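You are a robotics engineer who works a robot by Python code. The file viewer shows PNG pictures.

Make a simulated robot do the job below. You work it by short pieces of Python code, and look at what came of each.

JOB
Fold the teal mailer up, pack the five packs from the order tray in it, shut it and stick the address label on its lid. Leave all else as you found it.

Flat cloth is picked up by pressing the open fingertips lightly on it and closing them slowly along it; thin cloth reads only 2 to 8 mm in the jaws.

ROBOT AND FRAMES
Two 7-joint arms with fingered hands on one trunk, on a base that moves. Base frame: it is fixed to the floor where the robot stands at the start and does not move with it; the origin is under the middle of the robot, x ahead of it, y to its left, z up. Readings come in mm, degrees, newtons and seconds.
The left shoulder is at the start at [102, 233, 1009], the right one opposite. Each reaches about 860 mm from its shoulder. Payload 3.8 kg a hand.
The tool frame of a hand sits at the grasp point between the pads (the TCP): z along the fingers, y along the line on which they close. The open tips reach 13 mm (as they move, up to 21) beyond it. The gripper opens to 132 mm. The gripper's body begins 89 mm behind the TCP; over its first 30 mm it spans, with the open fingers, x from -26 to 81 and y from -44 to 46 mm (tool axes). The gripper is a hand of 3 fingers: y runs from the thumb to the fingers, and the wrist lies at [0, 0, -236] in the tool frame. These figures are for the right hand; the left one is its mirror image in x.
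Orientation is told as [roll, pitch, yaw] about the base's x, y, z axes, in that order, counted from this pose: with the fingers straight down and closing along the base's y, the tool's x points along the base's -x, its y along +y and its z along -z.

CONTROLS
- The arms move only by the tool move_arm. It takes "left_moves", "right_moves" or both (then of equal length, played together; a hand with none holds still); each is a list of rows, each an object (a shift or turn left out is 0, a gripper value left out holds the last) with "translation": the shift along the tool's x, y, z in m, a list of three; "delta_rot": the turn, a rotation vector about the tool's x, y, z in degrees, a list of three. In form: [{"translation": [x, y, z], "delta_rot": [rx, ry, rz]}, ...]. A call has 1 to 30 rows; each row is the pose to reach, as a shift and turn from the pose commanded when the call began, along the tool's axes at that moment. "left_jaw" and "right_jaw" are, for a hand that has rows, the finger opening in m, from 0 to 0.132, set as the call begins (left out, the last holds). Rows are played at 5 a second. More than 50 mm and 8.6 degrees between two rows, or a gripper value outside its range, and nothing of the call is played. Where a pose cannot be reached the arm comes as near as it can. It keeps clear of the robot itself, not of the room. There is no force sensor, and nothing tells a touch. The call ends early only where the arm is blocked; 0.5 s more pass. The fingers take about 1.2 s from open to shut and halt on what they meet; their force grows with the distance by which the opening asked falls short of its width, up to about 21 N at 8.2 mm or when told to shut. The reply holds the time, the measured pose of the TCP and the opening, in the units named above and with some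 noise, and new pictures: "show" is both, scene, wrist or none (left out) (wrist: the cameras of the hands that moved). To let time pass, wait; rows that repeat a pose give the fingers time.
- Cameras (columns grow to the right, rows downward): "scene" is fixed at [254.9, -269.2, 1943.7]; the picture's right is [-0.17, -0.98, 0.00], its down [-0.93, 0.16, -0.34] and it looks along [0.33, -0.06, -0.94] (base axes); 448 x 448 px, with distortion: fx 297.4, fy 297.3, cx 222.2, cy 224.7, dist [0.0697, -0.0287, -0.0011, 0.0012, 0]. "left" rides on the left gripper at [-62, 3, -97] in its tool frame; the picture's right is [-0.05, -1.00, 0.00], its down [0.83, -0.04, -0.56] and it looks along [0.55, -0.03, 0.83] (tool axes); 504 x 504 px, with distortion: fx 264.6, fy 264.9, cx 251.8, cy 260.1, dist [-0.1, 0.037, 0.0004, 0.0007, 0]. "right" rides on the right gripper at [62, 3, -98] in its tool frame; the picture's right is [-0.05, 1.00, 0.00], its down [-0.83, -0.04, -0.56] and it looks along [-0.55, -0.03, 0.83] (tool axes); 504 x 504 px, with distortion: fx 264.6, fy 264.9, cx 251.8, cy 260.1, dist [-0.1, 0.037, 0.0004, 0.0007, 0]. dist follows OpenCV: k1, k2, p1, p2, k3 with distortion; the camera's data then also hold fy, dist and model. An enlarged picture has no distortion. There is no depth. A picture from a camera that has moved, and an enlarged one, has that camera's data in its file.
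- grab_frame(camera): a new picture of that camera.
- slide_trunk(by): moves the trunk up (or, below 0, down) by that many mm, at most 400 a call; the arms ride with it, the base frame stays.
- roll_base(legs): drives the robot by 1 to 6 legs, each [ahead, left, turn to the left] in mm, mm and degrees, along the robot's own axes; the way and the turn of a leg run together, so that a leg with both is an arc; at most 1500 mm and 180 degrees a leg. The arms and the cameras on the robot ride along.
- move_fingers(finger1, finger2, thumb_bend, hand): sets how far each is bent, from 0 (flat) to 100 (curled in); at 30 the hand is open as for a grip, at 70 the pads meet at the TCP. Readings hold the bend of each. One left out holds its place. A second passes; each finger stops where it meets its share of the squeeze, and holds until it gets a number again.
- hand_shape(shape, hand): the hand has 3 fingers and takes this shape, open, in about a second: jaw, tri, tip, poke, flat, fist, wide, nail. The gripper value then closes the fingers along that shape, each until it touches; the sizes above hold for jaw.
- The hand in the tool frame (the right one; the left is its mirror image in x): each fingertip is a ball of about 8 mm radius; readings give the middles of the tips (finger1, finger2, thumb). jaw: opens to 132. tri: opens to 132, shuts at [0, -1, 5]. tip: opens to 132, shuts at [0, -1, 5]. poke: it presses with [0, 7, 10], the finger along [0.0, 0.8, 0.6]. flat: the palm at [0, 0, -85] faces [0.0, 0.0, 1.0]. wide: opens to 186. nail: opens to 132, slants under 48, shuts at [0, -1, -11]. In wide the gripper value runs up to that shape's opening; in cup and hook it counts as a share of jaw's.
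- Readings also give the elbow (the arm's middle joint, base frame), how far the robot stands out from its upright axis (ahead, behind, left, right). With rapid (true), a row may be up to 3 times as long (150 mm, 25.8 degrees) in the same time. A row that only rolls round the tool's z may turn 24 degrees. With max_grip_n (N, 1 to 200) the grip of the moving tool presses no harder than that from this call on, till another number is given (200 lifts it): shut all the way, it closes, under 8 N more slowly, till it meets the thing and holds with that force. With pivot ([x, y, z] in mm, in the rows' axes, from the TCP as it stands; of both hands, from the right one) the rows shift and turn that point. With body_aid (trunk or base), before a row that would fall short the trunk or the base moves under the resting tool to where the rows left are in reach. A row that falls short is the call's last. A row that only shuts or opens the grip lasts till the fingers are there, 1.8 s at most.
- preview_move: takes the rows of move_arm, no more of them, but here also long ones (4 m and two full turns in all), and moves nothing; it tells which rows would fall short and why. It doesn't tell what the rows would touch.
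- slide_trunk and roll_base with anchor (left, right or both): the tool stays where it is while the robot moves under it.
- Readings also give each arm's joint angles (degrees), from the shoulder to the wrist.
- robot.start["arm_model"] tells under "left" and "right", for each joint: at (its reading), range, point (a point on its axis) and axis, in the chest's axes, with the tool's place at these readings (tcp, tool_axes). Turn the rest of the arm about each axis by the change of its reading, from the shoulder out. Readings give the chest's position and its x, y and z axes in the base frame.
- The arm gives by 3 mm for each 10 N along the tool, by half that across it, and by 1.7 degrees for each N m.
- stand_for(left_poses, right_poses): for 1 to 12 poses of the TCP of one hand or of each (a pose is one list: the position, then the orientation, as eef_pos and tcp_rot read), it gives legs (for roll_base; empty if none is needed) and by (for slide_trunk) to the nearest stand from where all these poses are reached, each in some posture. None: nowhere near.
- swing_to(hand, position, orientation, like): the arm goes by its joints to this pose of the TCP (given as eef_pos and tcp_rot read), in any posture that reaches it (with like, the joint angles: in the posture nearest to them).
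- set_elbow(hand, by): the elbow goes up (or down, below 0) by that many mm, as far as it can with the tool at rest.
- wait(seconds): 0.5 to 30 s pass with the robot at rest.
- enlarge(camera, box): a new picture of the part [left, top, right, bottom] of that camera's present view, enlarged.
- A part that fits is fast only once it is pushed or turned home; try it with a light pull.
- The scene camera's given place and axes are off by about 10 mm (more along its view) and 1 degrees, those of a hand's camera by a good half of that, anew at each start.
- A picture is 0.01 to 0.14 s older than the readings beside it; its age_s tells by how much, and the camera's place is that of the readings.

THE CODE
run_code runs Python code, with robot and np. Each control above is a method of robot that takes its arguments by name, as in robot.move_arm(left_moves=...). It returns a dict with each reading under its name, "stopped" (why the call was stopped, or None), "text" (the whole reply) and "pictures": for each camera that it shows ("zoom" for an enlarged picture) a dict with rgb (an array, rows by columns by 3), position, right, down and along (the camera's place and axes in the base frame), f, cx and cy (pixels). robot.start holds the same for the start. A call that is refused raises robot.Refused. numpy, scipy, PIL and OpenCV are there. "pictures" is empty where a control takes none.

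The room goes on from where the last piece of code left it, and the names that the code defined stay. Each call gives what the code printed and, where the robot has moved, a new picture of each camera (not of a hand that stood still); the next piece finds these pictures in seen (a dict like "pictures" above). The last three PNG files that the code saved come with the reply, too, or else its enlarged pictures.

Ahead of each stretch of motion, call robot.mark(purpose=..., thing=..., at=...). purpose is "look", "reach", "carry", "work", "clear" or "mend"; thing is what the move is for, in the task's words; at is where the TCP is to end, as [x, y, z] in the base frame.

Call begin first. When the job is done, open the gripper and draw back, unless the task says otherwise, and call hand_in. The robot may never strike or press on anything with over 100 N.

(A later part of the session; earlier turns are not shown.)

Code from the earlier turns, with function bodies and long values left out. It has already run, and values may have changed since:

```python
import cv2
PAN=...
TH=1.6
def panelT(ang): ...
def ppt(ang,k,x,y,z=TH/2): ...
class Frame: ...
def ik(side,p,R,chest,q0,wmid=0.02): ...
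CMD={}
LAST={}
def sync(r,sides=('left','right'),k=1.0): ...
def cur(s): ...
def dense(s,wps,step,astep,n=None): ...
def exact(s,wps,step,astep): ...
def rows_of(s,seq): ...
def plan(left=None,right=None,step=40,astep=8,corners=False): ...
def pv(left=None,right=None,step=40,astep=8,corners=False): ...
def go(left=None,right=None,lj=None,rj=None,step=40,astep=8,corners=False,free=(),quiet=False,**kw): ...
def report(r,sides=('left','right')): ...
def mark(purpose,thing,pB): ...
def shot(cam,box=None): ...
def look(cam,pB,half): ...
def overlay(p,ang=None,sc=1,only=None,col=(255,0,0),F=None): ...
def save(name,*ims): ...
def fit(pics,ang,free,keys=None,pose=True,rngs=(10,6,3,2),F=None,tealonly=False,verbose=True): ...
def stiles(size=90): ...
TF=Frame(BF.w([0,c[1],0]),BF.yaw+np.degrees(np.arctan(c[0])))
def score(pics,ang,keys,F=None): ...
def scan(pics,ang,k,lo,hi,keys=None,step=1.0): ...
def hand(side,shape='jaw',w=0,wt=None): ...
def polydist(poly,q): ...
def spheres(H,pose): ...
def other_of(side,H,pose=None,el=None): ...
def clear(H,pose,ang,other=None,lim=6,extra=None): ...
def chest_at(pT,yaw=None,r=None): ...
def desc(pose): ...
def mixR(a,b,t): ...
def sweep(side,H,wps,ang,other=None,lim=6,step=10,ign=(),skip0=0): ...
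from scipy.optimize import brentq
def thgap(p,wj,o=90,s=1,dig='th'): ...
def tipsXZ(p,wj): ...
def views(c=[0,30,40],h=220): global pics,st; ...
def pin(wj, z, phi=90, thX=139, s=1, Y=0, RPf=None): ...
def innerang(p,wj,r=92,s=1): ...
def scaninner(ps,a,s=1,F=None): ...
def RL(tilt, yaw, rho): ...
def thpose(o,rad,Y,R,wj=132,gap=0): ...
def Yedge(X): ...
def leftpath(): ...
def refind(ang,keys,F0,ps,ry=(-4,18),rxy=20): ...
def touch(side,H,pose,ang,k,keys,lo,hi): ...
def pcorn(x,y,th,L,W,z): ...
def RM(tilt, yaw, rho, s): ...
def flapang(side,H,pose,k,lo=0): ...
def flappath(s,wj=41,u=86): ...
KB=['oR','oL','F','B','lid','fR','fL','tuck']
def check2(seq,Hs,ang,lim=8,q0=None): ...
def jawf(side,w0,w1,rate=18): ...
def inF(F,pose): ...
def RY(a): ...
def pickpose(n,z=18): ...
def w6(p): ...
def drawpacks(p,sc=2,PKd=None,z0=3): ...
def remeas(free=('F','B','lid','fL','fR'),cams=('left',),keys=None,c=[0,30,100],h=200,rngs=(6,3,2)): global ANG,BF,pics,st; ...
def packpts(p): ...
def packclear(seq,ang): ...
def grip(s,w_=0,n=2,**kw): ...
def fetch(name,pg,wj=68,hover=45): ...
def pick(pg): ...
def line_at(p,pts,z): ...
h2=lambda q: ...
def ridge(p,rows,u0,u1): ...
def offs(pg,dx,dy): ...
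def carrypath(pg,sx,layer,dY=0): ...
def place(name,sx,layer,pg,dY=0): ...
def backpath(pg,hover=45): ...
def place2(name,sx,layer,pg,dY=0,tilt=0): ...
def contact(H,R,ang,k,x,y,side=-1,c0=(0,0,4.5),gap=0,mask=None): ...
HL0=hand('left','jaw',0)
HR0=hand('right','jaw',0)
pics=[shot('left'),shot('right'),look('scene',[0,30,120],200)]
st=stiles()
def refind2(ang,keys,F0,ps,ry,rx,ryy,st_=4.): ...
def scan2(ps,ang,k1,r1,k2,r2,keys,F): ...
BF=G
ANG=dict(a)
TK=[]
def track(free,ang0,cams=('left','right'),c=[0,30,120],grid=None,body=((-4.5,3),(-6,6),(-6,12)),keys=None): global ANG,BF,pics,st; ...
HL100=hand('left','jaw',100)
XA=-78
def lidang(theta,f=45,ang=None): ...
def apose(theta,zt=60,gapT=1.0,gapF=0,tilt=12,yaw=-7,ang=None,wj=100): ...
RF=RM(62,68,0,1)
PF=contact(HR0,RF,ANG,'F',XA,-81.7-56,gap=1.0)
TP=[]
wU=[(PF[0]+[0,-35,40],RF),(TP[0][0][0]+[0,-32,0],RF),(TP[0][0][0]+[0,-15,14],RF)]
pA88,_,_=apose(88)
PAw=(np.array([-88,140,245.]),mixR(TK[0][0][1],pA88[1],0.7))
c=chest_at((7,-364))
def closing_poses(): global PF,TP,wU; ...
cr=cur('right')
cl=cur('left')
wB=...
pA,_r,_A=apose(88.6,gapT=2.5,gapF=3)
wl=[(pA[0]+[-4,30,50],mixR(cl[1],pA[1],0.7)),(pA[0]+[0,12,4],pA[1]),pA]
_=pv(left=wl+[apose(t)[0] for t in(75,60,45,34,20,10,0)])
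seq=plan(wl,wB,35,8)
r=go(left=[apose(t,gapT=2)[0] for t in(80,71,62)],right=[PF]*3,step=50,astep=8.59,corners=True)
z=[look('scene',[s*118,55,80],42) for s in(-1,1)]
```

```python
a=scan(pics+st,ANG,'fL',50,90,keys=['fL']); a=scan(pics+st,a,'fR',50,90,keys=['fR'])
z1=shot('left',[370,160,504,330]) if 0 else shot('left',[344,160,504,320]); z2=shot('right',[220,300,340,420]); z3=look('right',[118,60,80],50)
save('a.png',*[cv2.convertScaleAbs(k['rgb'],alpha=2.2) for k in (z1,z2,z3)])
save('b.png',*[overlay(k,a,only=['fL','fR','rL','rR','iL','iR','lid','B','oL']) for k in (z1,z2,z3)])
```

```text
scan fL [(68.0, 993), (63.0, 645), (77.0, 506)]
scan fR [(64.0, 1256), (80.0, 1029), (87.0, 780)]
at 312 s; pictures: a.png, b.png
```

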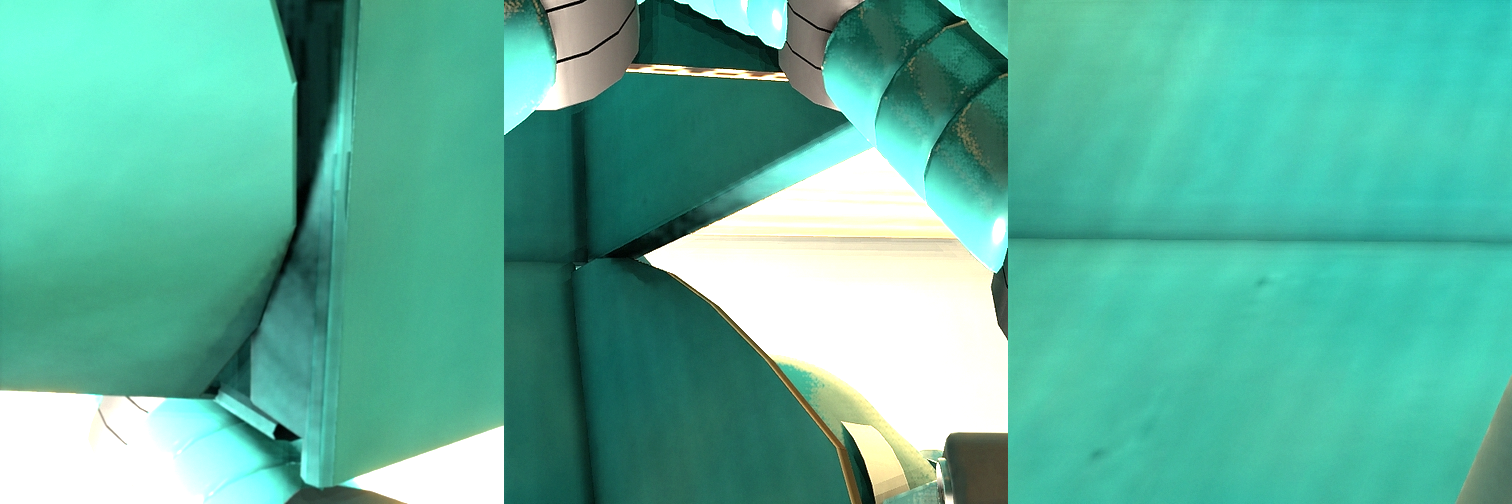

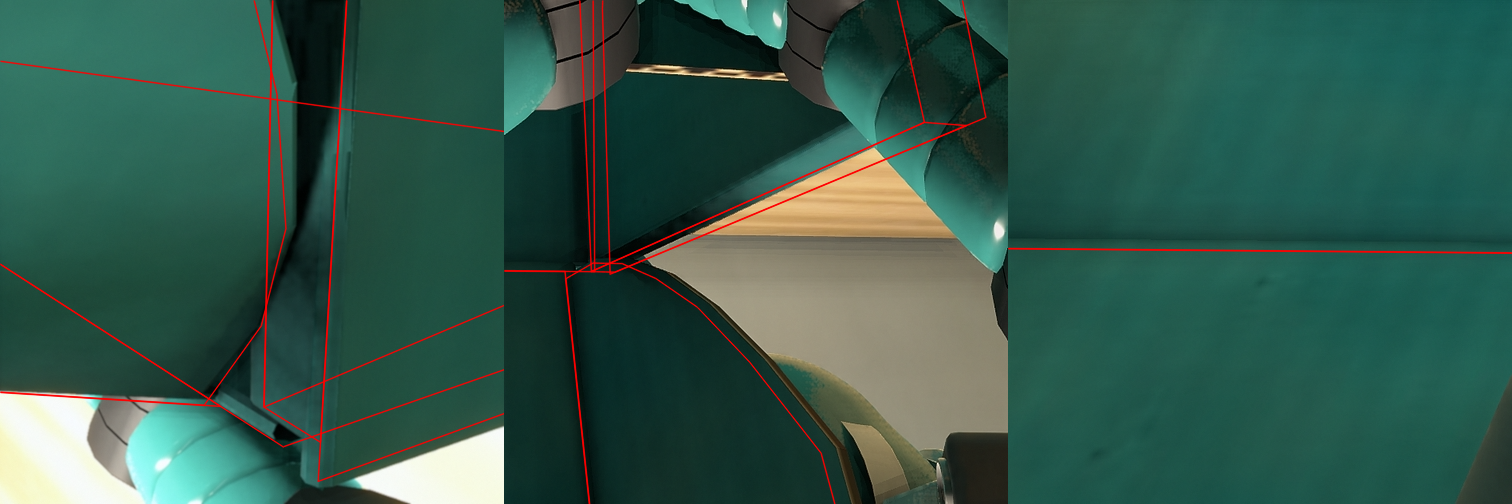

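```python
ANG.update(fL=66,fR=64,F=85,tuck=46); ANG['B']=91; 
def gpose(theta,s,al=95,uF=138,tilt=27,wj=60,gapF=0,ang=None,dX=0,rho=None):
    side='right' if s==1 else 'left'; H=hand(side,'jaw',wj); k='fR' if s==1 else 'fL'
    A=dict(ang or ANG,fL=al,fR=al); A['lid']=180-theta-A['B']; T=panelT(A)
    rho=np.interp(theta,[42,80],[86,110]) if rho is None else rho
    R=RM(tilt,0,rho,s); mf=np.array([n[0]=='f' for n in H[2]]); mt=np.array([n[:2]=='th' for n in H[2]]); iF=np.where(H[2]=='f1T')[0][0]
    dd=lambda p,k_,m:(polydist(PAN[k_][3],(spheres(H,p)[m]-T[k_][1])@T[k_][0])-H[1][m]).min()
    X=s*90.
    for it in range(3):
        p=contact(H,R,A,'lid',X,157+uF,c0=H[0][iF],gap=gapF,mask=mf)
        d=40.
        while dd((p[0]+[s*d,0,0],R),k,mt)>0 and d>-30: d-=1
        d=brentq(lambda x:dd((p[0]+[s*x,0,0],R),k,mt),d,d+1); X+=s*d
    p=(p[0]+[s*(d+dX),0,0],R); iT=np.where(H[2]=='thT')[0][0]; q=(spheres(H,p)[iT]-T[k][1])@T[k][0]
    return p,A,(round(q[1]-157),round(abs(q[0])-114.7),round(X))
HL60=hand('left','jaw',60); HR60=hand('right','jaw',60)
for th_ in (80,70,60,50,42):
    p,A,uv=gpose(th_,-1); print(th_,desc(p),'thumb u,v; finger X',uv,clear(HL60,p,A,None,6))
A78=dict(ANG,lid=180-79-ANG['B'])
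GL=gpose(82,-1,gapF=3,dX=26)[0]; GR=gpose(82,1,gapF=3,dX=26)[0]
cl=cur('left'); cr=cur('right')
wl=[(cl[0]+[-12,18,6],mixR(cl[1],GL[1],0.2)),(np.array([-150,88,140.]),mixR(cl[1],GL[1],0.6)),(GL[0]+[-10,8,-3],GL[1]),GL]
wr=[(cr[0]+[10,-18,45],mixR(cr[1],GR[1],0.1)),(np.array([60,-115,140.]),mixR(cr[1],GR[1],0.45)),(np.array([195,-50,168.]),mixR(cr[1],GR[1],0.85)),(GR[0]+[38,4,0],GR[1]),GR]
seq=plan(wl,wr,40,8); print(len(seq['left']),desc(GL),desc(GR))
for A in (A78,dict(A78,lid=A78['lid']-4)): res=check2(seq,{'left':jawf('left',100,60,14),'right':jawf('right',0,60,14)},A,lim=8)
_=pv(left=wl+[gpose(t,-1)[0] for t in(80,60,42)],right=wr+[gpose(t,1)[0] for t in(80,60,42)])
```

```text
80 p[-110   64  180] z[ 89   0 -45] y[43 34 84] thumb u,v; finger X (74, 17, -88) [(-0.0, 'f1T-lid'), (0.0, 'thT-fL'), (0.2, 'thN-fL'), (2.2, 'f12-lid'), (4.1, 'f1N-lid'), (4.7, 'f12-tuck'), (5.8, 'f11-lid')]
70 p[-110   44  175] z[ 89   0 -45] y[44 24 87] thumb u,v; finger X (75, 20, -87) [(0.0, 'f1T-lid'), (0.0, 'thT-fL'), (0.6, 'thN-fL'), (2.8, 'f12-lid'), (3.6, 'f1N-lid')]
60 p[-109   26  167] z[ 89   0 -45] y[45 13 88] thumb u,v; finger X (77, 23, -87) [(-0.0, 'f1T-lid'), (0.0, 'thT-fL'), (0.8, 'thN-fL'), (3.3, 'f1N-lid'), (3.4, 'f12-lid')]
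50 p[-109   10  156] z[ 89   0 -45] y[45  2 89] thumb u,v; finger X (79, 26, -87) [(-0.0, 'f1T-lid'), (-0.0, 'thT-fL'), (0.6, 'thN-fL'), (3.0, 'f1N-lid'), (4.0, 'f12-lid')]
42 p[-108   -1  144] z[ 89   0 -45] y[45 -7 89] thumb u,v; finger X (80, 29, -87) [(0.0, 'f1T-lid'), (-0.0, 'thT-fL'), (0.5, 'thN-fL'), (2.9, 'f1N-lid'), (4.4, 'f12-lid')]
13 p[-137   71  181] z[ 89   0 -45] y[43 34 84] p[137  71 181] z[-89   0 -45] y[-43  34  84]
check2 ikerr 0.0 {'l:B': (4.9, 'thT', 0.5), 'l:oL': (7.6, 'th1', 0.5), 'l:lid': (-11.6, 'f11', 1), 'l:fL': (-10.4, 'f10', 0.5), 'r:F': (4.0, 'f2N', 0.5)}
check2 ikerr 0.0 {'l:B': (4.9, 'thT', 0.5), 'l:oL': (7.6, 'th1', 0.5), 'l:lid': (-11.5, 'f11', 1.5), 'l:fL': (-10.5, 'f10', 0.5), 'r:F': (4.0, 'f2N', 0.5), 'r:fR': (0.6, 'f1T', 13), 'r:lid': (0.6, 'f1T', 13)}
17 rows: every row is in reach
left fingertips at the last pose, as now bent (base frame): [[498.0, -176.0, 995.0], [519.0, -187.0, 996.0], [539.0, -136.0, 892.0]]
right fingertips at the last pose, as now bent (base frame): [[425.0, -343.0, 947.0], [447.0, -351.0, 948.0], [434.0, -351.0, 947.0]]
at 314 s; pictures: scene
```

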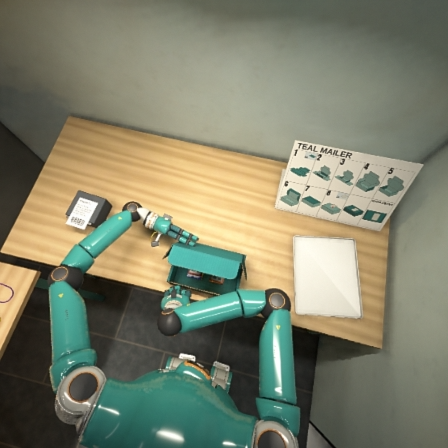

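```python
def rhoG(t): return float(np.interp(t,[42,85],[96,126]))
GL=gpose(85,-1,gapF=3,dX=55,rho=rhoG(85))[0]; GR=gpose(85,1,gapF=3,dX=55,rho=rhoG(85))[0]
wl=[(cl[0]+[-6,24,4],mixR(cl[1],GL[1],0.25)),(np.array([-140,100,135.]),mixR(cl[1],GL[1],0.6)),GL]
wr=[(cr[0]+[10,-18,45],mixR(cr[1],GR[1],0.1)),(np.array([60,-115,140.]),mixR(cr[1],GR[1],0.45)),(np.array([200,-50,168.]),mixR(cr[1],GR[1],0.8)),(GR[0]+[22,-10,0],GR[1]),GR]
seq=plan(wl,wr,42,8.3); print(len(seq['left']),desc(GL),desc(GR))
for th_ in (79,88): res=check2({'left':seq['left'],'right':seq['right']},{'left':jawf('left',100,60,14),'right':jawf('right',0,60,14)},dict(ANG,lid=180-th_-ANG['B']),lim=8)
_=pv(left=wl,right=wr)
if 'every row' in _['text'] and not any(k.startswith('r:') and v[0]<2 for k,v in res.items()):
    mark('mend','side flaps of the lid: guide them in',GR[0])
    r=go(left=seq['left'],right=seq['right'],lj=60,rj=60,step=50,astep=8.59,corners=True,free=('left','right'))
    track(['F','B','lid','tuck','fL','fR'],dict(ANG,lid=6),grid=(np.arange(-4,16,1.),np.arange(40,52,2.)),body=((-3,3),(-3,3),(-3,3)))
```

```text
12 p[-167   68  183] z[ 89   0 -45] y[37 59 72] p[167  68 183] z[-89   0 -45] y[-37  59  72]
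check2 ikerr 0.0 {'l:B': (4.6, 'thT', 0.5), 'l:oL': (7.2, 'th1', 0.5), 'l:lid': (-10.6, 'f11', 1), 'l:fL': (-11.5, 'f10', 0.5), 'r:F': (4.2, 'f2N', 0.5)}
check2 ikerr 0.0 {'l:B': (4.6, 'thT', 0.5), 'l:oL': (7.2, 'th1', 0.5), 'l:lid': (-10.8, 'f10', 2), 'l:fL': (-11.5, 'f10', 2), 'r:F': (4.2, 'f2N', 0.5)}
13 rows: every row is in reach
left fingertips at the last pose, as now bent (base frame): [[623.0, -168.0, 1031.0], [643.0, -171.0, 1018.0], [589.0, -100.0, 941.0]]
right fingertips at the last pose, as now bent (base frame): [[466.0, -424.0, 992.0], [481.0, -438.0, 980.0], [471.0, -434.0, 986.0]]
t319.2 l B [-169.8   66.3  180.4] err [-2.6 -1.2 -2.6] aerr [-0.2  0.2 -0.1] w 59.8 q [95, 80, -79, 79, -17, 68, 125] tips [[-12.6, 38.5, 4.8], [12.2, 38.5, 4.6], [0.4, -38.6, 4.4]]
t319.2 r B [164.5  70.  184.6] err [-2.7  2.5  1.6] aerr [-0.3  0.4  0. ] w 60.0 q [65, 57, -20, 88, 118, -75, -20] tips [[11.8, 38.0, 5.4], [-11.0, 37.8, 5.5], [0.0, -39.2, 3.0]]
[(1011.0, 0.0, 0.0, -3.0), (991.0, 1.5, 0.0, -3.0), (958.0, 0.0, 0.0, 0.0)]
[(1704, 11.0, 46.0), (1648, 11.0, 44.0), (1618, 11.0, 42.0)]
fit n 2586 inl 2138 pose d [-1.1 -2.   2. ] {'F': 89.0, 'B': 91.0, 'lid': 10.2, 'tuck': 46.2, 'fL': 67.2, 'fR': 63.6}
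box [-32.7 108.7   0. ] 1.0
at 319 s; pictures: scene, right, left, a.png
```

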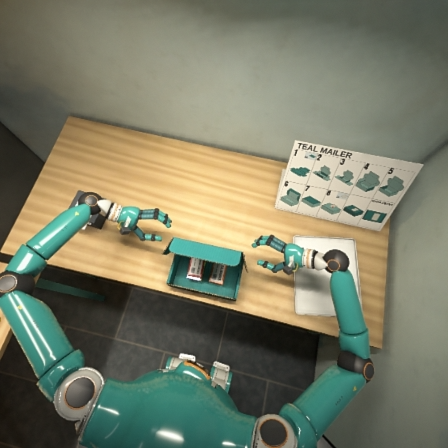

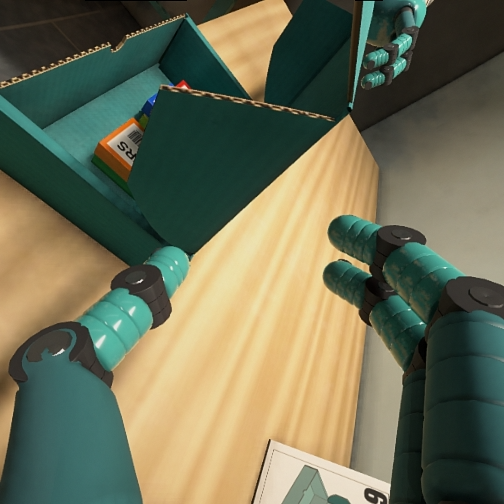

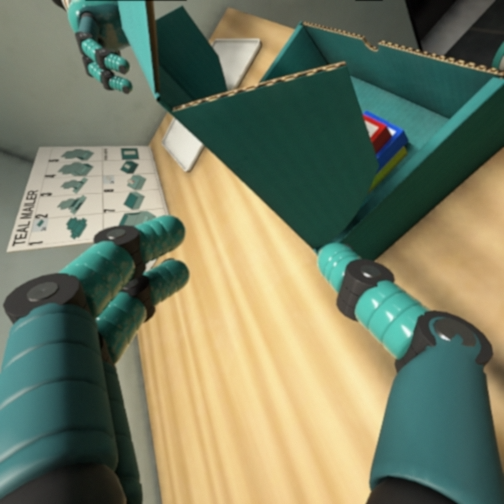

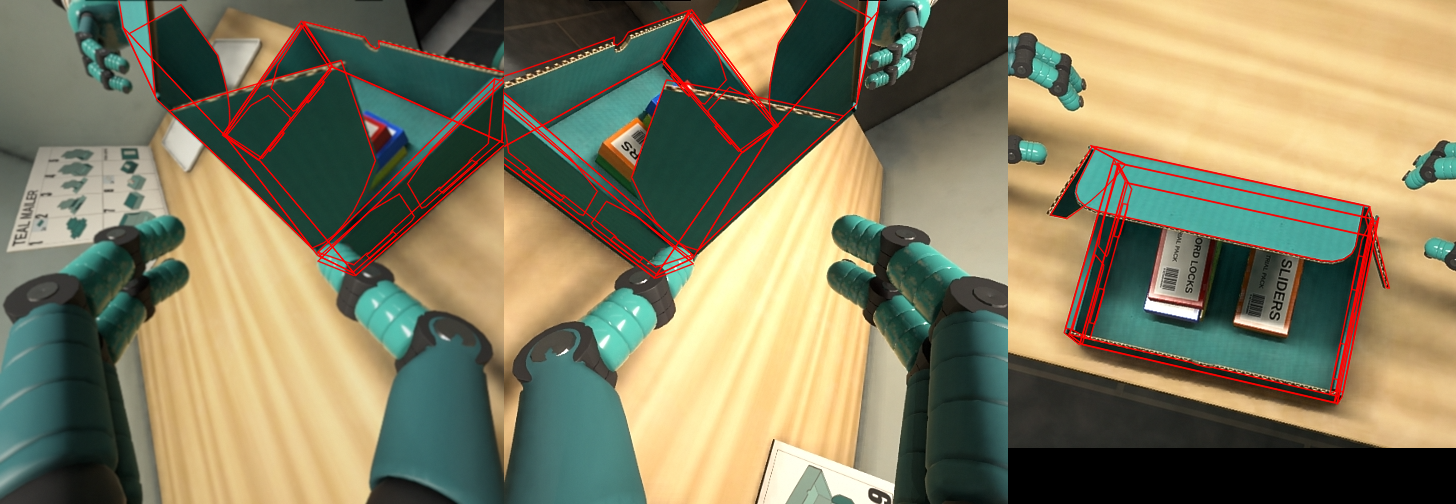

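```python
zs=[look('left',[-60,-80,60],90),look('right',[60,-80,60],90),look('scene',[0,-80,60],135)]
print([(f,round(score(zs,dict(ANG,F=f),['F'],BF))) for f in np.arange(86,97,1.)])
G,a=fit(pics+zs+st,dict(ANG,F=92.5),['F','B','lid','tuck','fL','fR'],keys=KB+['iL','iR'],rngs=(3,2))
save('a.png',*[overlay(z,a,F=G,only=['F','oL','oR','base']) for z in zs])
```

```text
[(np.float64(86.0), 247), (np.float64(87.0), 163), (np.float64(88.0), 455), (np.float64(89.0), 185), (np.float64(90.0), 251), (np.float64(91.0), 629), (np.float64(92.0), 463), (np.float64(93.0), 281), (np.float64(94.0), 165), (np.float64(95.0), 42), (np.float64(96.0), 12)]
fit n 2849 inl 2394 pose d [-0.1  0.   0.1] {'F': 91.3, 'B': 91.0, 'lid': 10.1, 'tuck': 46.1, 'fL': 67.1, 'fR': 63.6}
at 319 s; pictures: a.png
```

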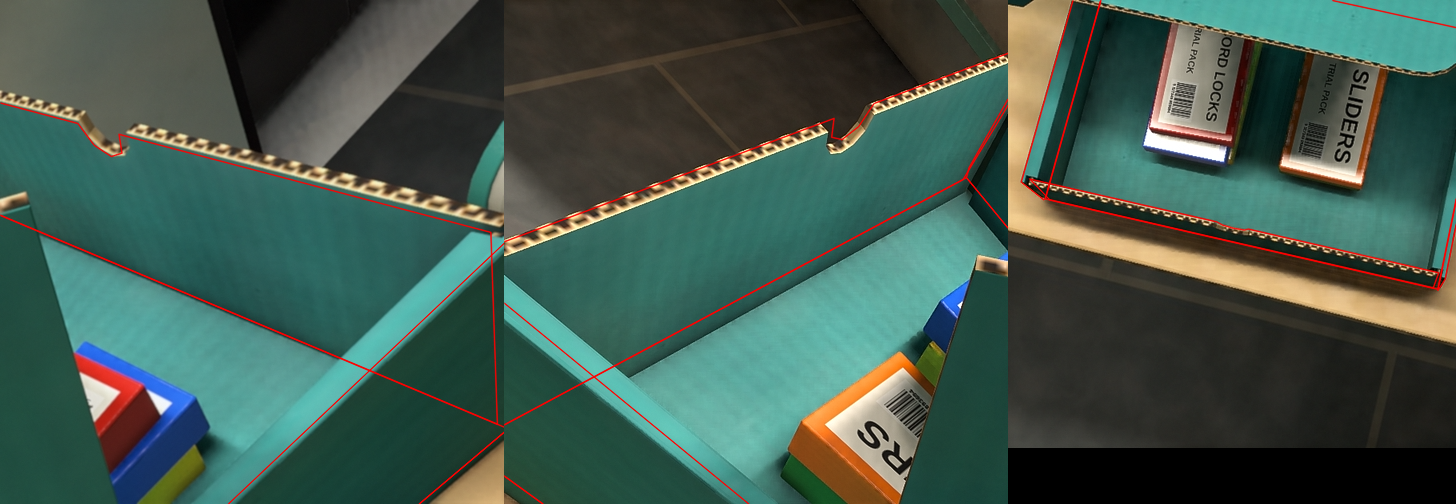

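```python
BF=G; ANG=dict(a)
def gseq(s,K): return [gpose(t,s,al=94,gapF=g,dX=dx,rho=rhoG(t))[0] for t,g,dx in K]
K1=[(80,8,40),(80,4,20),(79,2,8),(78,0,0),(71,0,0),(64,0,0),(58,0,0)]
SLg,SRg=gseq(-1,K1),gseq(1,K1)
for t in (78,58,42): print(t,gpose(t,-1,al=94,rho=rhoG(t))[2])
r_=robot.preview_move(left_moves=rows_of('left',SLg),right_moves=rows_of('right',SRg)); print(r_['text'][:80])
mark('work','lid of the mailer: flaps inside the side walls',SRg[-1][0])
r=go(left=SLg,right=SRg,step=50,astep=8.59,corners=True)
track(['F','B','lid','tuck','fL','fR'],dict(ANG,lid=30,fL=92,fR=92),grid=(np.arange(16,36,1.),np.arange(42,50,2.)),body=((-3,3),(-3,3),(-24,3)))
```

```text
78 (81, 32, -89)
58 (86, 36, -86)
42 (89, 39, -86)
every row is in reach
left fingertips at the last pose, as now bent (base frame)
t321.1 l B [-108.5   15.1  164.5] err [0.6 0.  0.1] aerr [-0.2 -0.1 -0.1] w 59.5 q [89, 85, -75, 102, -20, 50, 112] tips [[-12.6, 38.5, 4.8], [12.2, 38.5, 4.6], [-0.1, -39.2, 5.0]]
t321.1 r B [110.9  15.6 163.9] err [ 1.8  0.6 -0.5] aerr [ 0.  -0.2 -0.3] w 60.4 q [59, 54, -19, 104, 111, -69, -30] tips [[12.0, 39.7, 5.4], [-11.0, 37.8, 5.5], [0.0, -39.2, 3.0]]
[(905.0, 0.0, 0.0, -15.0), (899.0, 0.0, 3.0, -15.0), (881.0, -1.5, 0.0, -12.0)]
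[(1558, 25.0, 48.0), (1554, 24.0, 48.0), (1542, 25.0, 42.0)]
fit n 2713 inl 2223 pose d [-0.   1.1  0.1] {'F': 90.7, 'B': 84.3, 'lid': 34.7, 'tuck': 45.3, 'fL': 91.1, 'fR': 95.3}
box [-32.6  94.9   0. ] 1.2
at 321 s; pictures: scene, right, left, a.png
```

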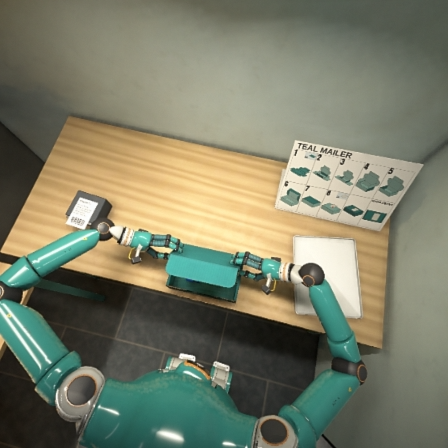

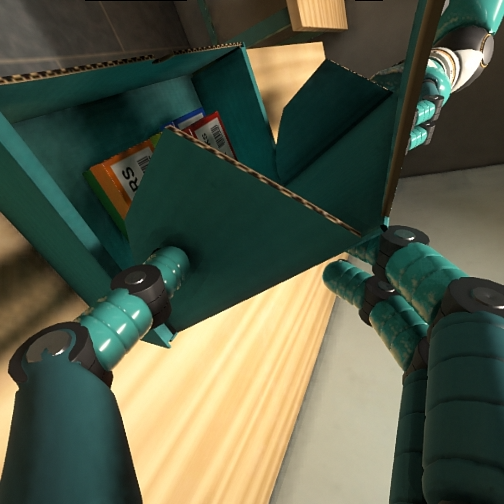

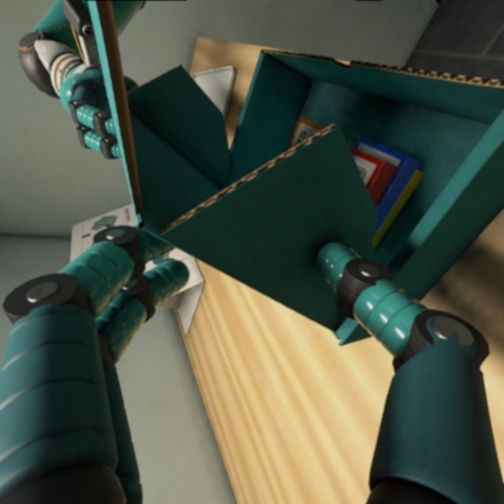

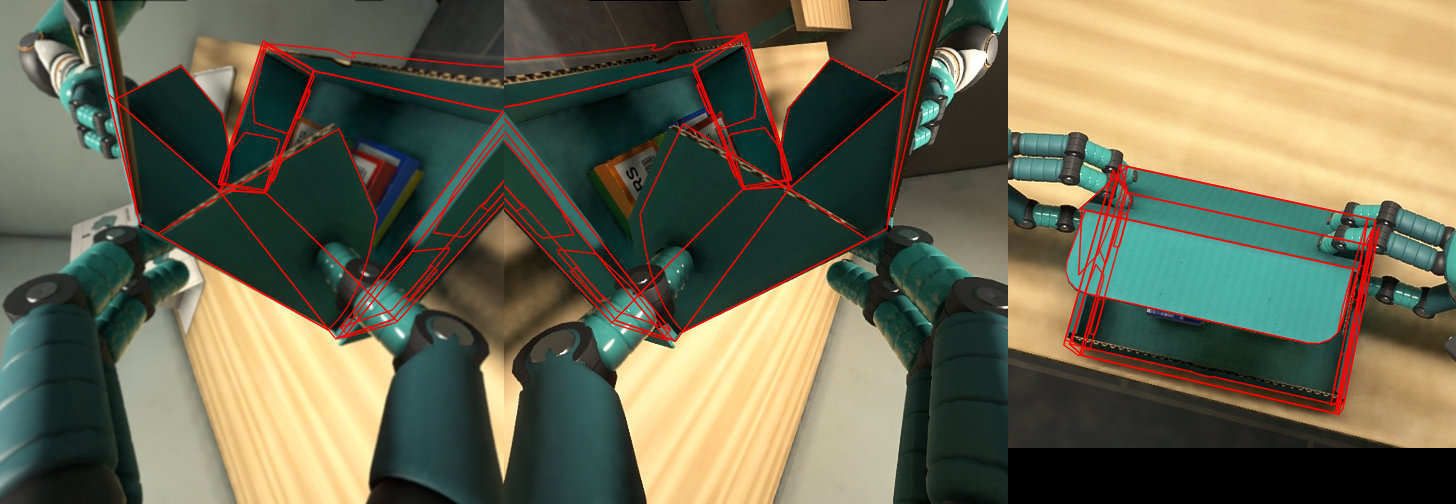

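```python
G,a=fit(pics+st,dict(ANG,B=91,lid=28,F=91.5),['F','B','lid','tuck','fL','fR'],keys=KB+['iL','iR'],rngs=(3,2),F=Frame(BF.w([0,8.5,0]),BF.yaw))
BF=G; ANG=dict(a); print(TF.b(BF.O).round(1),BF.yaw-TF.yaw)
z1=look('left',[118,55,76],55); z2=look('right',[-118,55,76],55)
save('a.png',*[overlay(p,ANG) for p in pics]); save('b.png',*[cv2.convertScaleAbs(k['rgb'],alpha=2.5) for k in (z1,z2)])
```

```text
fit n 2774 inl 2287 pose d [-0.  -0.8  0. ] {'F': 90.7, 'B': 90.2, 'lid': 29.0, 'tuck': 45.1, 'fL': 90.7, 'fR': 97.7}
[-32.7 102.6   0. ] 1.2166225528917742
at 321 s; pictures: a.png, b.png
```

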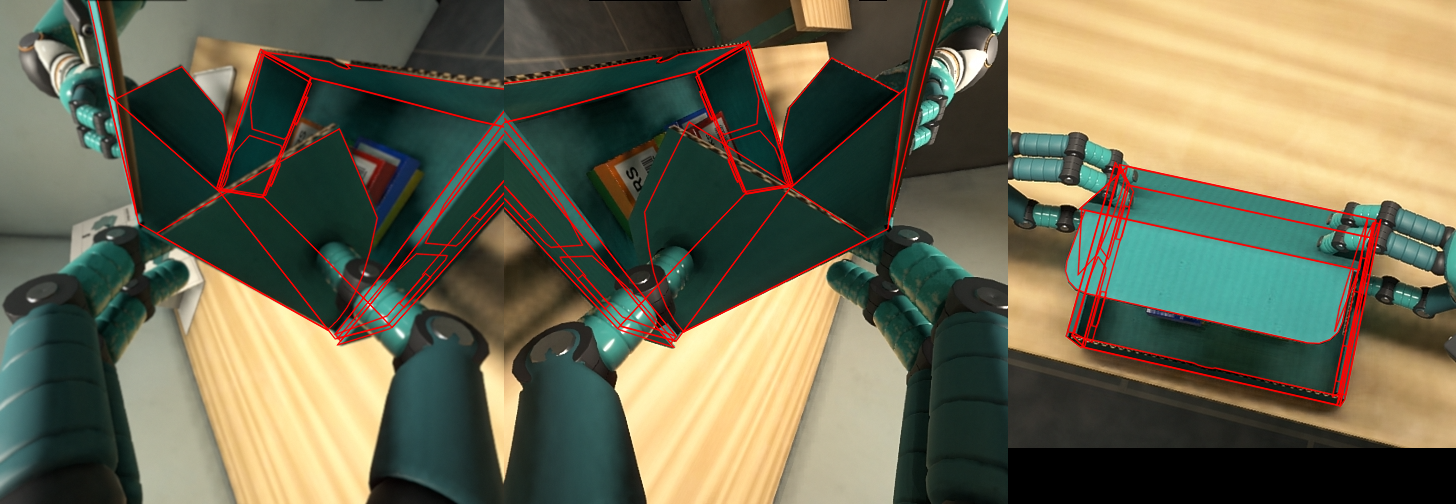

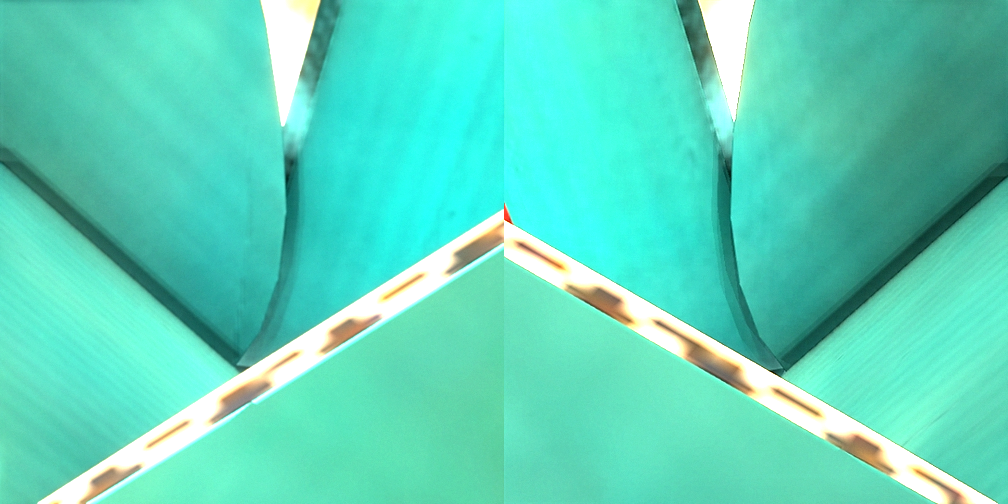

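```python
def gseq(s,K): return [gpose(t,s,al=93,gapF=g,dX=dx,rho=rhoG(t),uF=u)[0] for t,g,dx,u in K]
K2=[(54,0,0,136),(47,0,0,134),(40,0,0,132)]
SLg,SRg=gseq(-1,K2),gseq(1,K2)
print(clear(HL60,SLg[-1],dict(ANG,lid=180-40-ANG['B'],fL=93),None,12))
r=go(left=SLg,right=SRg,step=50,astep=8.59,corners=True)
pics=[shot('left'),shot('right'),look('scene',[0,10,100],200)]; st=stiles()
BF,ANG=fit(pics+st,dict(ANG,lid=49),['F','B','lid','tuck','fL','fR'],keys=KB+['iL','iR'],rngs=(5,3,2)); print(TF.b(BF.O).round(1),BF.yaw-TF.yaw)
save('a.png',*[overlay(p,ANG) for p in pics])
```

```text
[(-0.0, 'f1T-lid'), (-0.0, 'thT-fL'), (0.7, 'thN-fL'), (4.0, 'f1N-lid'), (4.8, 'f12-lid'), (7.9, 'th2-fL')]
t322.2 l B [-109.5   -5.7  135.4] err [-0.7  0.1  0.3] aerr [-0.2 -0.2  0.2] w 61.2 q [83, 88, -73, 108, -21, 46, 98] tips [[-11.7, 38.3, 6.0], [12.2, 38.5, 4.6], [0.8, -39.0, 4.2]]
t322.2 r B [109.4  -6.2 136.7] err [ 0.6 -0.4  1.6] aerr [ 0.1  0.  -0.4] w 59.9 q [53, 54, -18, 109, 108, -67, -41] tips [[12.2, 37.2, 4.8], [-11.0, 37.8, 5.5], [0.0, -39.2, 3.0]]
fit n 2318 inl 1942 pose d [ 0.  -1.4 -0.2] {'F': 89.2, 'B': 90.4, 'lid': 47.6, 'tuck': 43.0, 'fL': 90.4, 'fR': 96.0}
[-32.7 101.2   0. ] 1.0544721246790871
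at 322 s; pictures: scene, right, left, a.png
```

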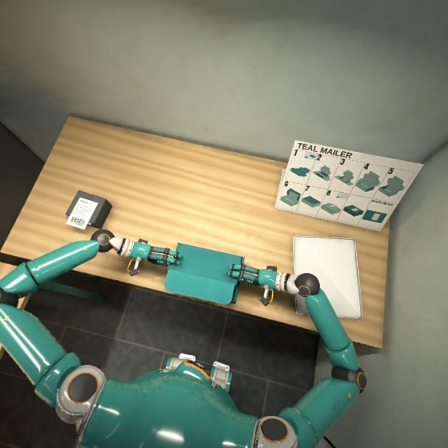

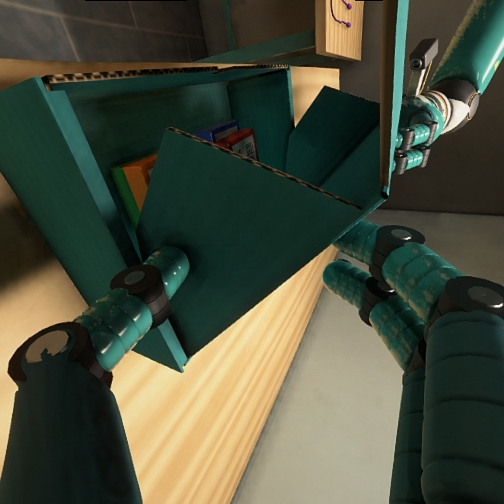

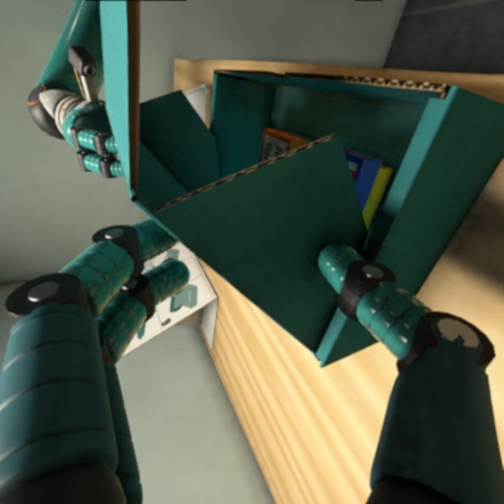

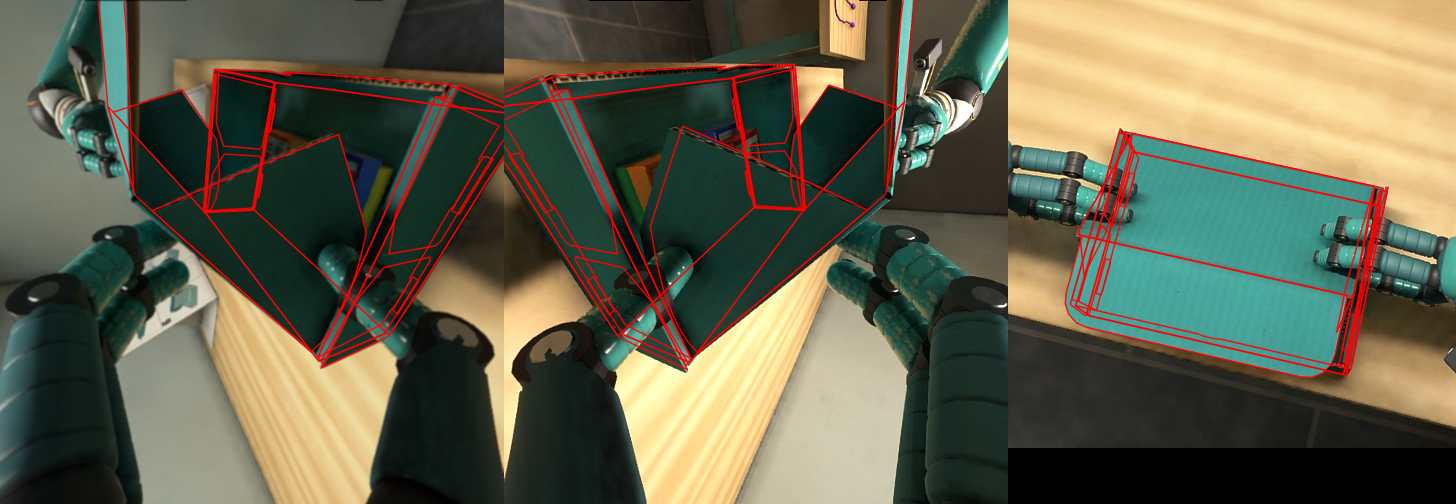

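```python
ANG.update(F=90,fL=88,fR=88)
def lidang(theta,f=43,ang=None):
    A=dict(ang or ANG); A['lid']=180-theta-A['B']; A['tuck']=f; A['fL']=A['fR']=87; return A
cl=cur('left'); cr=cur('right'); pA,rho,A41=apose(41,gapT=1.5); print(rho,desc(pA))
wl=[(cl[0]+[-26,0,7],cl[1]),(np.array([-140,30,128.]),mixR(cl[1],pA[1],0.5)),(pA[0]+[-48,14,10],mixR(cl[1],pA[1],0.9)),(pA[0]+[-14,7,6],pA[1]),pA]
pr=(cr[0]+[7,0,0],cr[1])
sL=exact('left',wl,34,8.4); sR=[pr]*len(sL)
res=check2({'left':sL,'right':sR},{'left':jawf('left',60,100,20),'right':HR60},lidang(42),lim=6)
print([ (i,clear(hand('left','jaw',min(100,60+20*(i+1))),p,lidang(42),None,4)[:2]) for i,p in enumerate(sL)])
r_=robot.preview_move(left_moves=rows_of('left',sL)); print(r_['text'][:80])
```

```text
55.084173197706 p[-77  58 108] z[ 97 -12 -21] y[ 10 -59  80]
check2 ikerr 0.0 {'l:lid': (-1.7, 'f1T', 10), 'r:lid': (-3.3, 'f1T', 0.5), 'r:fR': (-1.1, 'thN', 0.5), 'l:oL': (1.2, 'thT', 6), 'l:B': (1.5, 'thT', 10), 'l:eBL': (5.0, 'th1', 10), 'l:rL': (4.6, 'thT', 6)}
[(0, []), (1, []), (2, []), (3, []), (4, []), (5, [(1.2, 'thT-oL'), (3.3, 'thN-oL')]), (6, []), (7, []), (8, []), (9, [(-1.7, 'f1T-lid'), (0.4, 'f12-lid')])]
every row is in reach
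left fingertips at the last pose, as now bent (base frame)
at 322 s; pictures: scene
```

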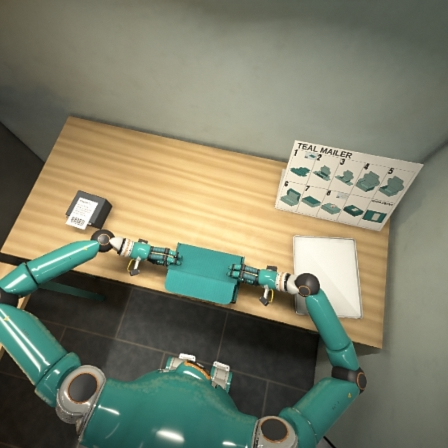

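```python
wl=[(cl[0]+[-27,0,7],cl[1]),(np.array([-148,36,127.]),mixR(cl[1],pA[1],0.5)),(pA[0]+[-58,17,10],mixR(cl[1],pA[1],0.9)),(pA[0]+[-14,8,6],pA[1]),pA]
sL=exact('left',wl,48,8.4); sR=[pr]*len(sL)
res=check2({'left':sL,'right':sR},{'left':jawf('left',60,100,20),'right':HR60},lidang(42),lim=6)
mark('reach','lid and back wall of the mailer',pA[0])
r=go(left=sL,right=sR,lj=100,step=50,astep=8.59,corners=True)
def quick(ang0,free=('F','B','lid','tuck'),rngs=(5,3,2),F=None):
    global pics,st,BF,ANG
    pics=[shot('left'),shot('right'),look('scene',[0,0,90],200)]; st=stiles()
    BF,ANG=fit(pics+st,ang0,list(free),keys=KB+['iL','iR'],rngs=rngs,F=F); print('box',TF.b(BF.O).round(1),round(BF.yaw-TF.yaw,1),'theta %.1f'%(180-ANG['B']-ANG['lid']))
    save('a.png',*[overlay(p,ANG) for p in pics])
quick(lidang(41))
```

```text
check2 ikerr 0.0 {'l:lid': (-1.7, 'f1T', 9), 'r:lid': (-3.3, 'f1T', 0.5), 'r:fR': (-1.1, 'thN', 0.5), 'l:B': (1.5, 'thT', 9), 'l:eBL': (5.0, 'th1', 9), 'l:oL': (3.2, 'th1', 9)}
t324.6 l B [-77.   59.7 108.4] err [-0.2  1.7  0.6] aerr [-0.3 -0.  -0.2] w 97.6 q [74, 65, -62, 79, -16, 64, 45] tips [[-11.9, 58.5, 5.1], [12.2, 57.1, 5.5], [0.2, -58.9, 4.4]]
t324.6 r B [115.1  -3.7 134.8] err [-0.6  0.5 -0.3] aerr [-0.   0.2 -0.4] w 60.5 q [52, 54, -18, 109, 109, -67, -42] tips [[12.2, 37.2, 4.8], [-11.0, 37.8, 5.5], [0.0, -39.2, 3.0]]
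fit n 2184 inl 1840 pose d [ 0.4 -1.6 -0.2] {'F': 90.8, 'B': 89.6, 'lid': 48.3, 'tuck': 44.9}
box [-32.2  99.6   0. ] 0.8 theta 42.1
at 325 s; pictures: scene, right, left, a.png
```

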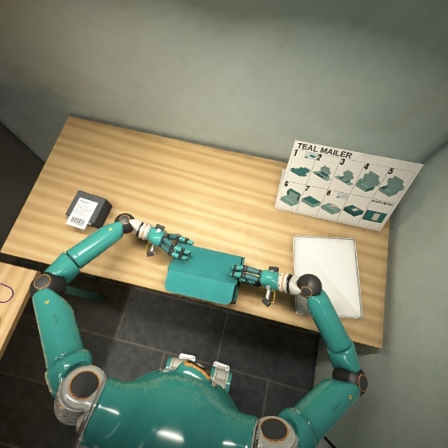

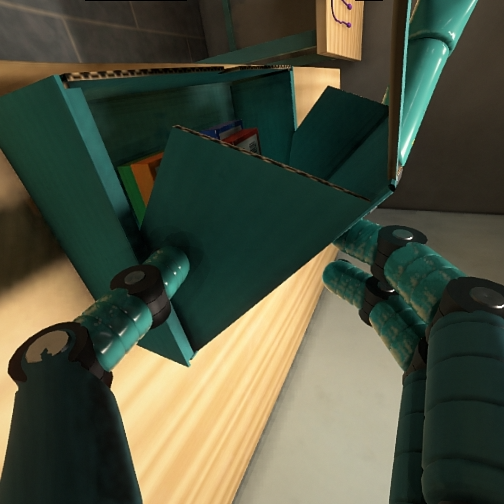

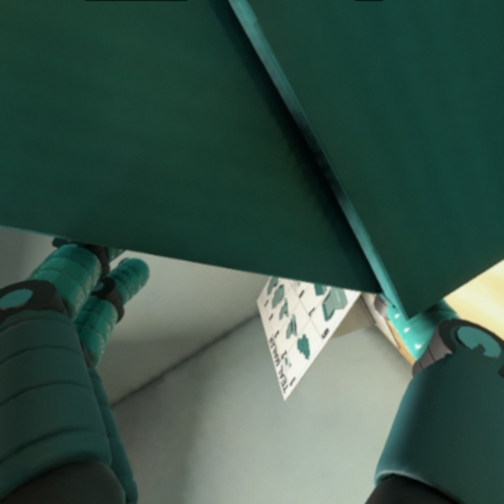

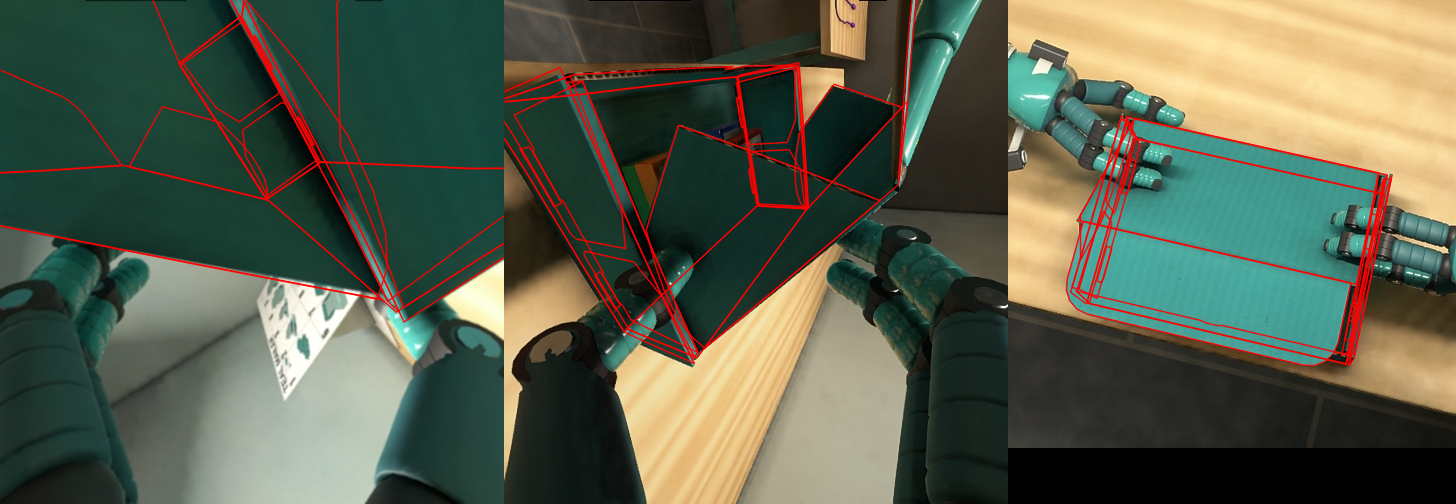

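```python
print('front top inner',ppt(ANG,'F',50,-157,TH).round(1),'hinge',ppt(ANG,'lid',0,157).round(1))
def tuckpath():
    out=[]
    for th_,f,d in((35,45,50),(34,60,49),(32,76,46),(30,92,43),(28.5,105,40),(26,109,38),(22,109,34),(18,108,30)):
        A=lidang(th_,f); out.append((contact(HR0,RF,A,'tuck',XA,317+d),apose(th_,gapT=0.5)[0],A,th_))
    return out
TP=tuckpath()
for p,pl,A,th_ in TP: print(th_,A['tuck'],desc(p),'tip',ppt(A,'tuck',0,386.5,0).round(1),clear(HR0,p,A,other_of('left',HL100,pl),4))
cr=cur('right'); cl=cur('left')
R1=[(cr[0]+[20,0,14],cr[1]),(cr[0]+[36,-12,48],mixR(cr[1],RF,0.1))]
R2=[(np.array([100,-70,225.]),mixR(cr[1],RF,0.4)),(np.array([-40,-104,218.]),mixR(cr[1],RF,0.9)),(TP[0][0][0]+[0,0,16],RF),(TP[0][0][0]+[0,0,3],RF)]
CMDs=dict(CMD); CMD['right']=(BF.w(R1[-1][0]),BF.R@R1[-1][1]); s2=dense('right',R2,42,8.3,dense('right',R2,42,8.3)); CMD.update(CMDs)
sR=R1+s2; sL=[apose(41,gapT=1)[0]]*2+[apose(t,gapT=0.5)[0] for t in np.interp(range(len(s2)),[0,3],[39.5,35])]
res=check2({'left':sL,'right':sR},{'left':HL100,'right':lambda i:hand('right','jaw',60 if i<=2 else max(0,round(60-14*(i-2))))},lidang(39),lim=6)
r_=robot.preview_move(left_moves=rows_of('left',sL+[t[1] for t in TP]),right_moves=rows_of('right',sR+[t[0] for t in TP])); print(len(sR),r_['text'][:300])
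```

```text
front top inner [ 50.  -79.9  76.1] hinge [ 0.  82.2 76.1]
35 45 p[ -77 -103  179] z[-18  44 -88] y[-93 -37   0] tip [   0.  -117.4  156.6] [(-0.0, 'f1N-tuck'), (2.5, 'thN-tuck'), (3.7, 'f1T-tuck')]
34 60 p[ -77 -102  160] z[-18  44 -88] y[-93 -37   0] tip [   0.  -113.2  135.8] [(0.0, 'thN-tuck'), (2.5, 'f1N-tuck'), (3.3, 'thT-tuck')]
32 76 p[-77 -99 144] z[-18  44 -88] y[-93 -37   0] tip [   0.  -104.   113.2] [(-0.0, 'thN-tuck'), (2.4, 'f2N-tuck'), (3.7, 'thT-tuck')]
30 92 p[-77 -92 129] z[-18  44 -88] y[-93 -37   0] tip [  0.  -89.7  95.1] [(0.0, 'thN-tuck'), (0.6, 'f2N-tuck'), (3.3, 'f2T-tuck'), (3.7, 'thT-tuck')]
28.5 105 p[-77 -85 121] z[-18  44 -88] y[-93 -37   0] tip [  0.  -75.4  85.1] [(-0.0, 'f2N-tuck'), (1.0, 'thN-tuck'), (1.8, 'f2T-tuck'), (3.9, 'thT-tuck')]
26 109 p[-77 -84 114] z[-18  44 -88] y[-93 -37   0] tip [  0.  -70.8  77.4] [(0.0, 'f2N-tuck'), (1.2, 'f2T-tuck'), (1.6, 'thN-tuck'), (4.0, 'thT-tuck')]
22 109 p[-77 -86 107] z[-18  44 -88] y[-93 -37   0] tip [  0.  -70.5  66.7] [(-0.0, 'f2N-tuck'), (0.8, 'f2T-tuck'), (2.0, 'thN-tuck'), (4.0, 'thT-tuck')]
18 108 p[-77 -88 100] z[-18  44 -88] y[-93 -37   0] tip [  0.  -70.7  56. ] [(0.0, 'f2N-tuck'), (0.5, 'f2T-tuck'), (2.3, 'thN-tuck'), (3.9, 'thT-tuck')]
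check2 ikerr 0.0 {'l:B': (0.5, 'thT', 11), 'l:eBL': (3.8, 'th1', 3), 'l:oL': (3.0, 'th1', 3), 'l:lid': (-6.9, 'f1T', 11), 'l:fL': (1.7, 'f11', 6), 'r:tuck': (-6.6, 'f1T', 11)}
11 every row is in reach
left fingertips at the last pose, as now bent (base frame): [[489.0, -172.0, 919.0], [499.0, -183.0, 938.0], [583.0, -213.0, 863.0]]
right fingertips at the last pose, as now bent (base frame): [[411.0, -104.0, 891.0], [432.0, -105.0, 903.0], [419.0, -181.0, 898.0]]
at 325 s; pictures: scene
```

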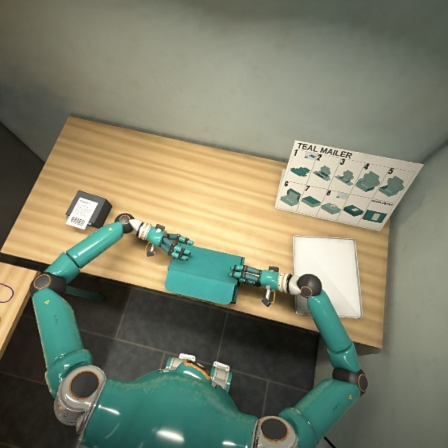

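```python
mark('reach','tuck of the lid',TP[0][0][0])
r=go(left=sL[:2],right=sR[:2],step=50,astep=8.59,corners=True,quiet=True)
r=go(left=sL[2:],right=sR[2:],rj=0,step=50,astep=8.59,corners=True)
mark('work','tuck of the lid: inside the front wall',TP[4][0][0])
r=go(left=[t[1] for t in TP[:4]],right=[t[0] for t in TP[:4]],step=50,astep=8.59,corners=True)
pics=[shot('left'),shot('right'),look('scene',[0,0,90],200)]; st=stiles()
a=scan2(pics,lidang(30,90),'lid',np.arange(55,70,1.),'tuck',np.arange(66,100,2.),['lid','tuck','fL','fR'],BF)
quick(a)
```

```text
t327.7 l B [-78.4  52.9 106. ] err [-0.5 -1.2  1.1] aerr [-0.3 -0.1  0. ] w 98.8 q [73, 65, -61, 80, -17, 64, 41] tips [[-12.1, 56.2, 5.8], [12.2, 57.1, 5.5], [0.2, -58.9, 4.4]]
t327.7 r B [ -77.5 -104.3  181.8] err [-0.3 -1.4 -0.2] aerr [ 0.3 -0.1 -0.1] w 0.1 q [119, 24, -66, 120, 72, -98, 7] tips [[11.8, 6.7, 4.6], [-11.8, 4.9, 6.4], [0.1, -6.6, 4.9]]
t329.0 l B [-80.5  51.5 104.1] err [-1.6  0.7  2.1] aerr [ 0.3 -0.2 -0.1] w 98.9 q [72, 65, -59, 80, -18, 64, 36] tips [[-11.8, 57.9, 4.9], [12.2, 57.1, 5.5], [0.3, -59.4, 4.1]]
t329.0 r B [-77.8 -94.5 130. ] err [-0.6 -2.2  0.6] aerr [0.2 0.2 0.1] w 0.1 q [114, 23, -72, 120, 65, -95, 7] tips [[11.7, 2.0, 3.1], [-11.5, 0.9, 4.1], [0.4, -1.9, 1.5]]
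[(1017, 60.0, 76.0), (1016, 60.0, 86.0), (1015, 60.0, 82.0)]
fit n 1914 inl 1650 pose d [ 1.4  5.3 -0. ] {'F': 87.9, 'B': 90.5, 'lid': 60.8, 'tuck': 71.6}
box [-30.9 104.9   0. ] 0.8 theta 28.8
at 329 s; pictures: scene, right, left, a.png
```

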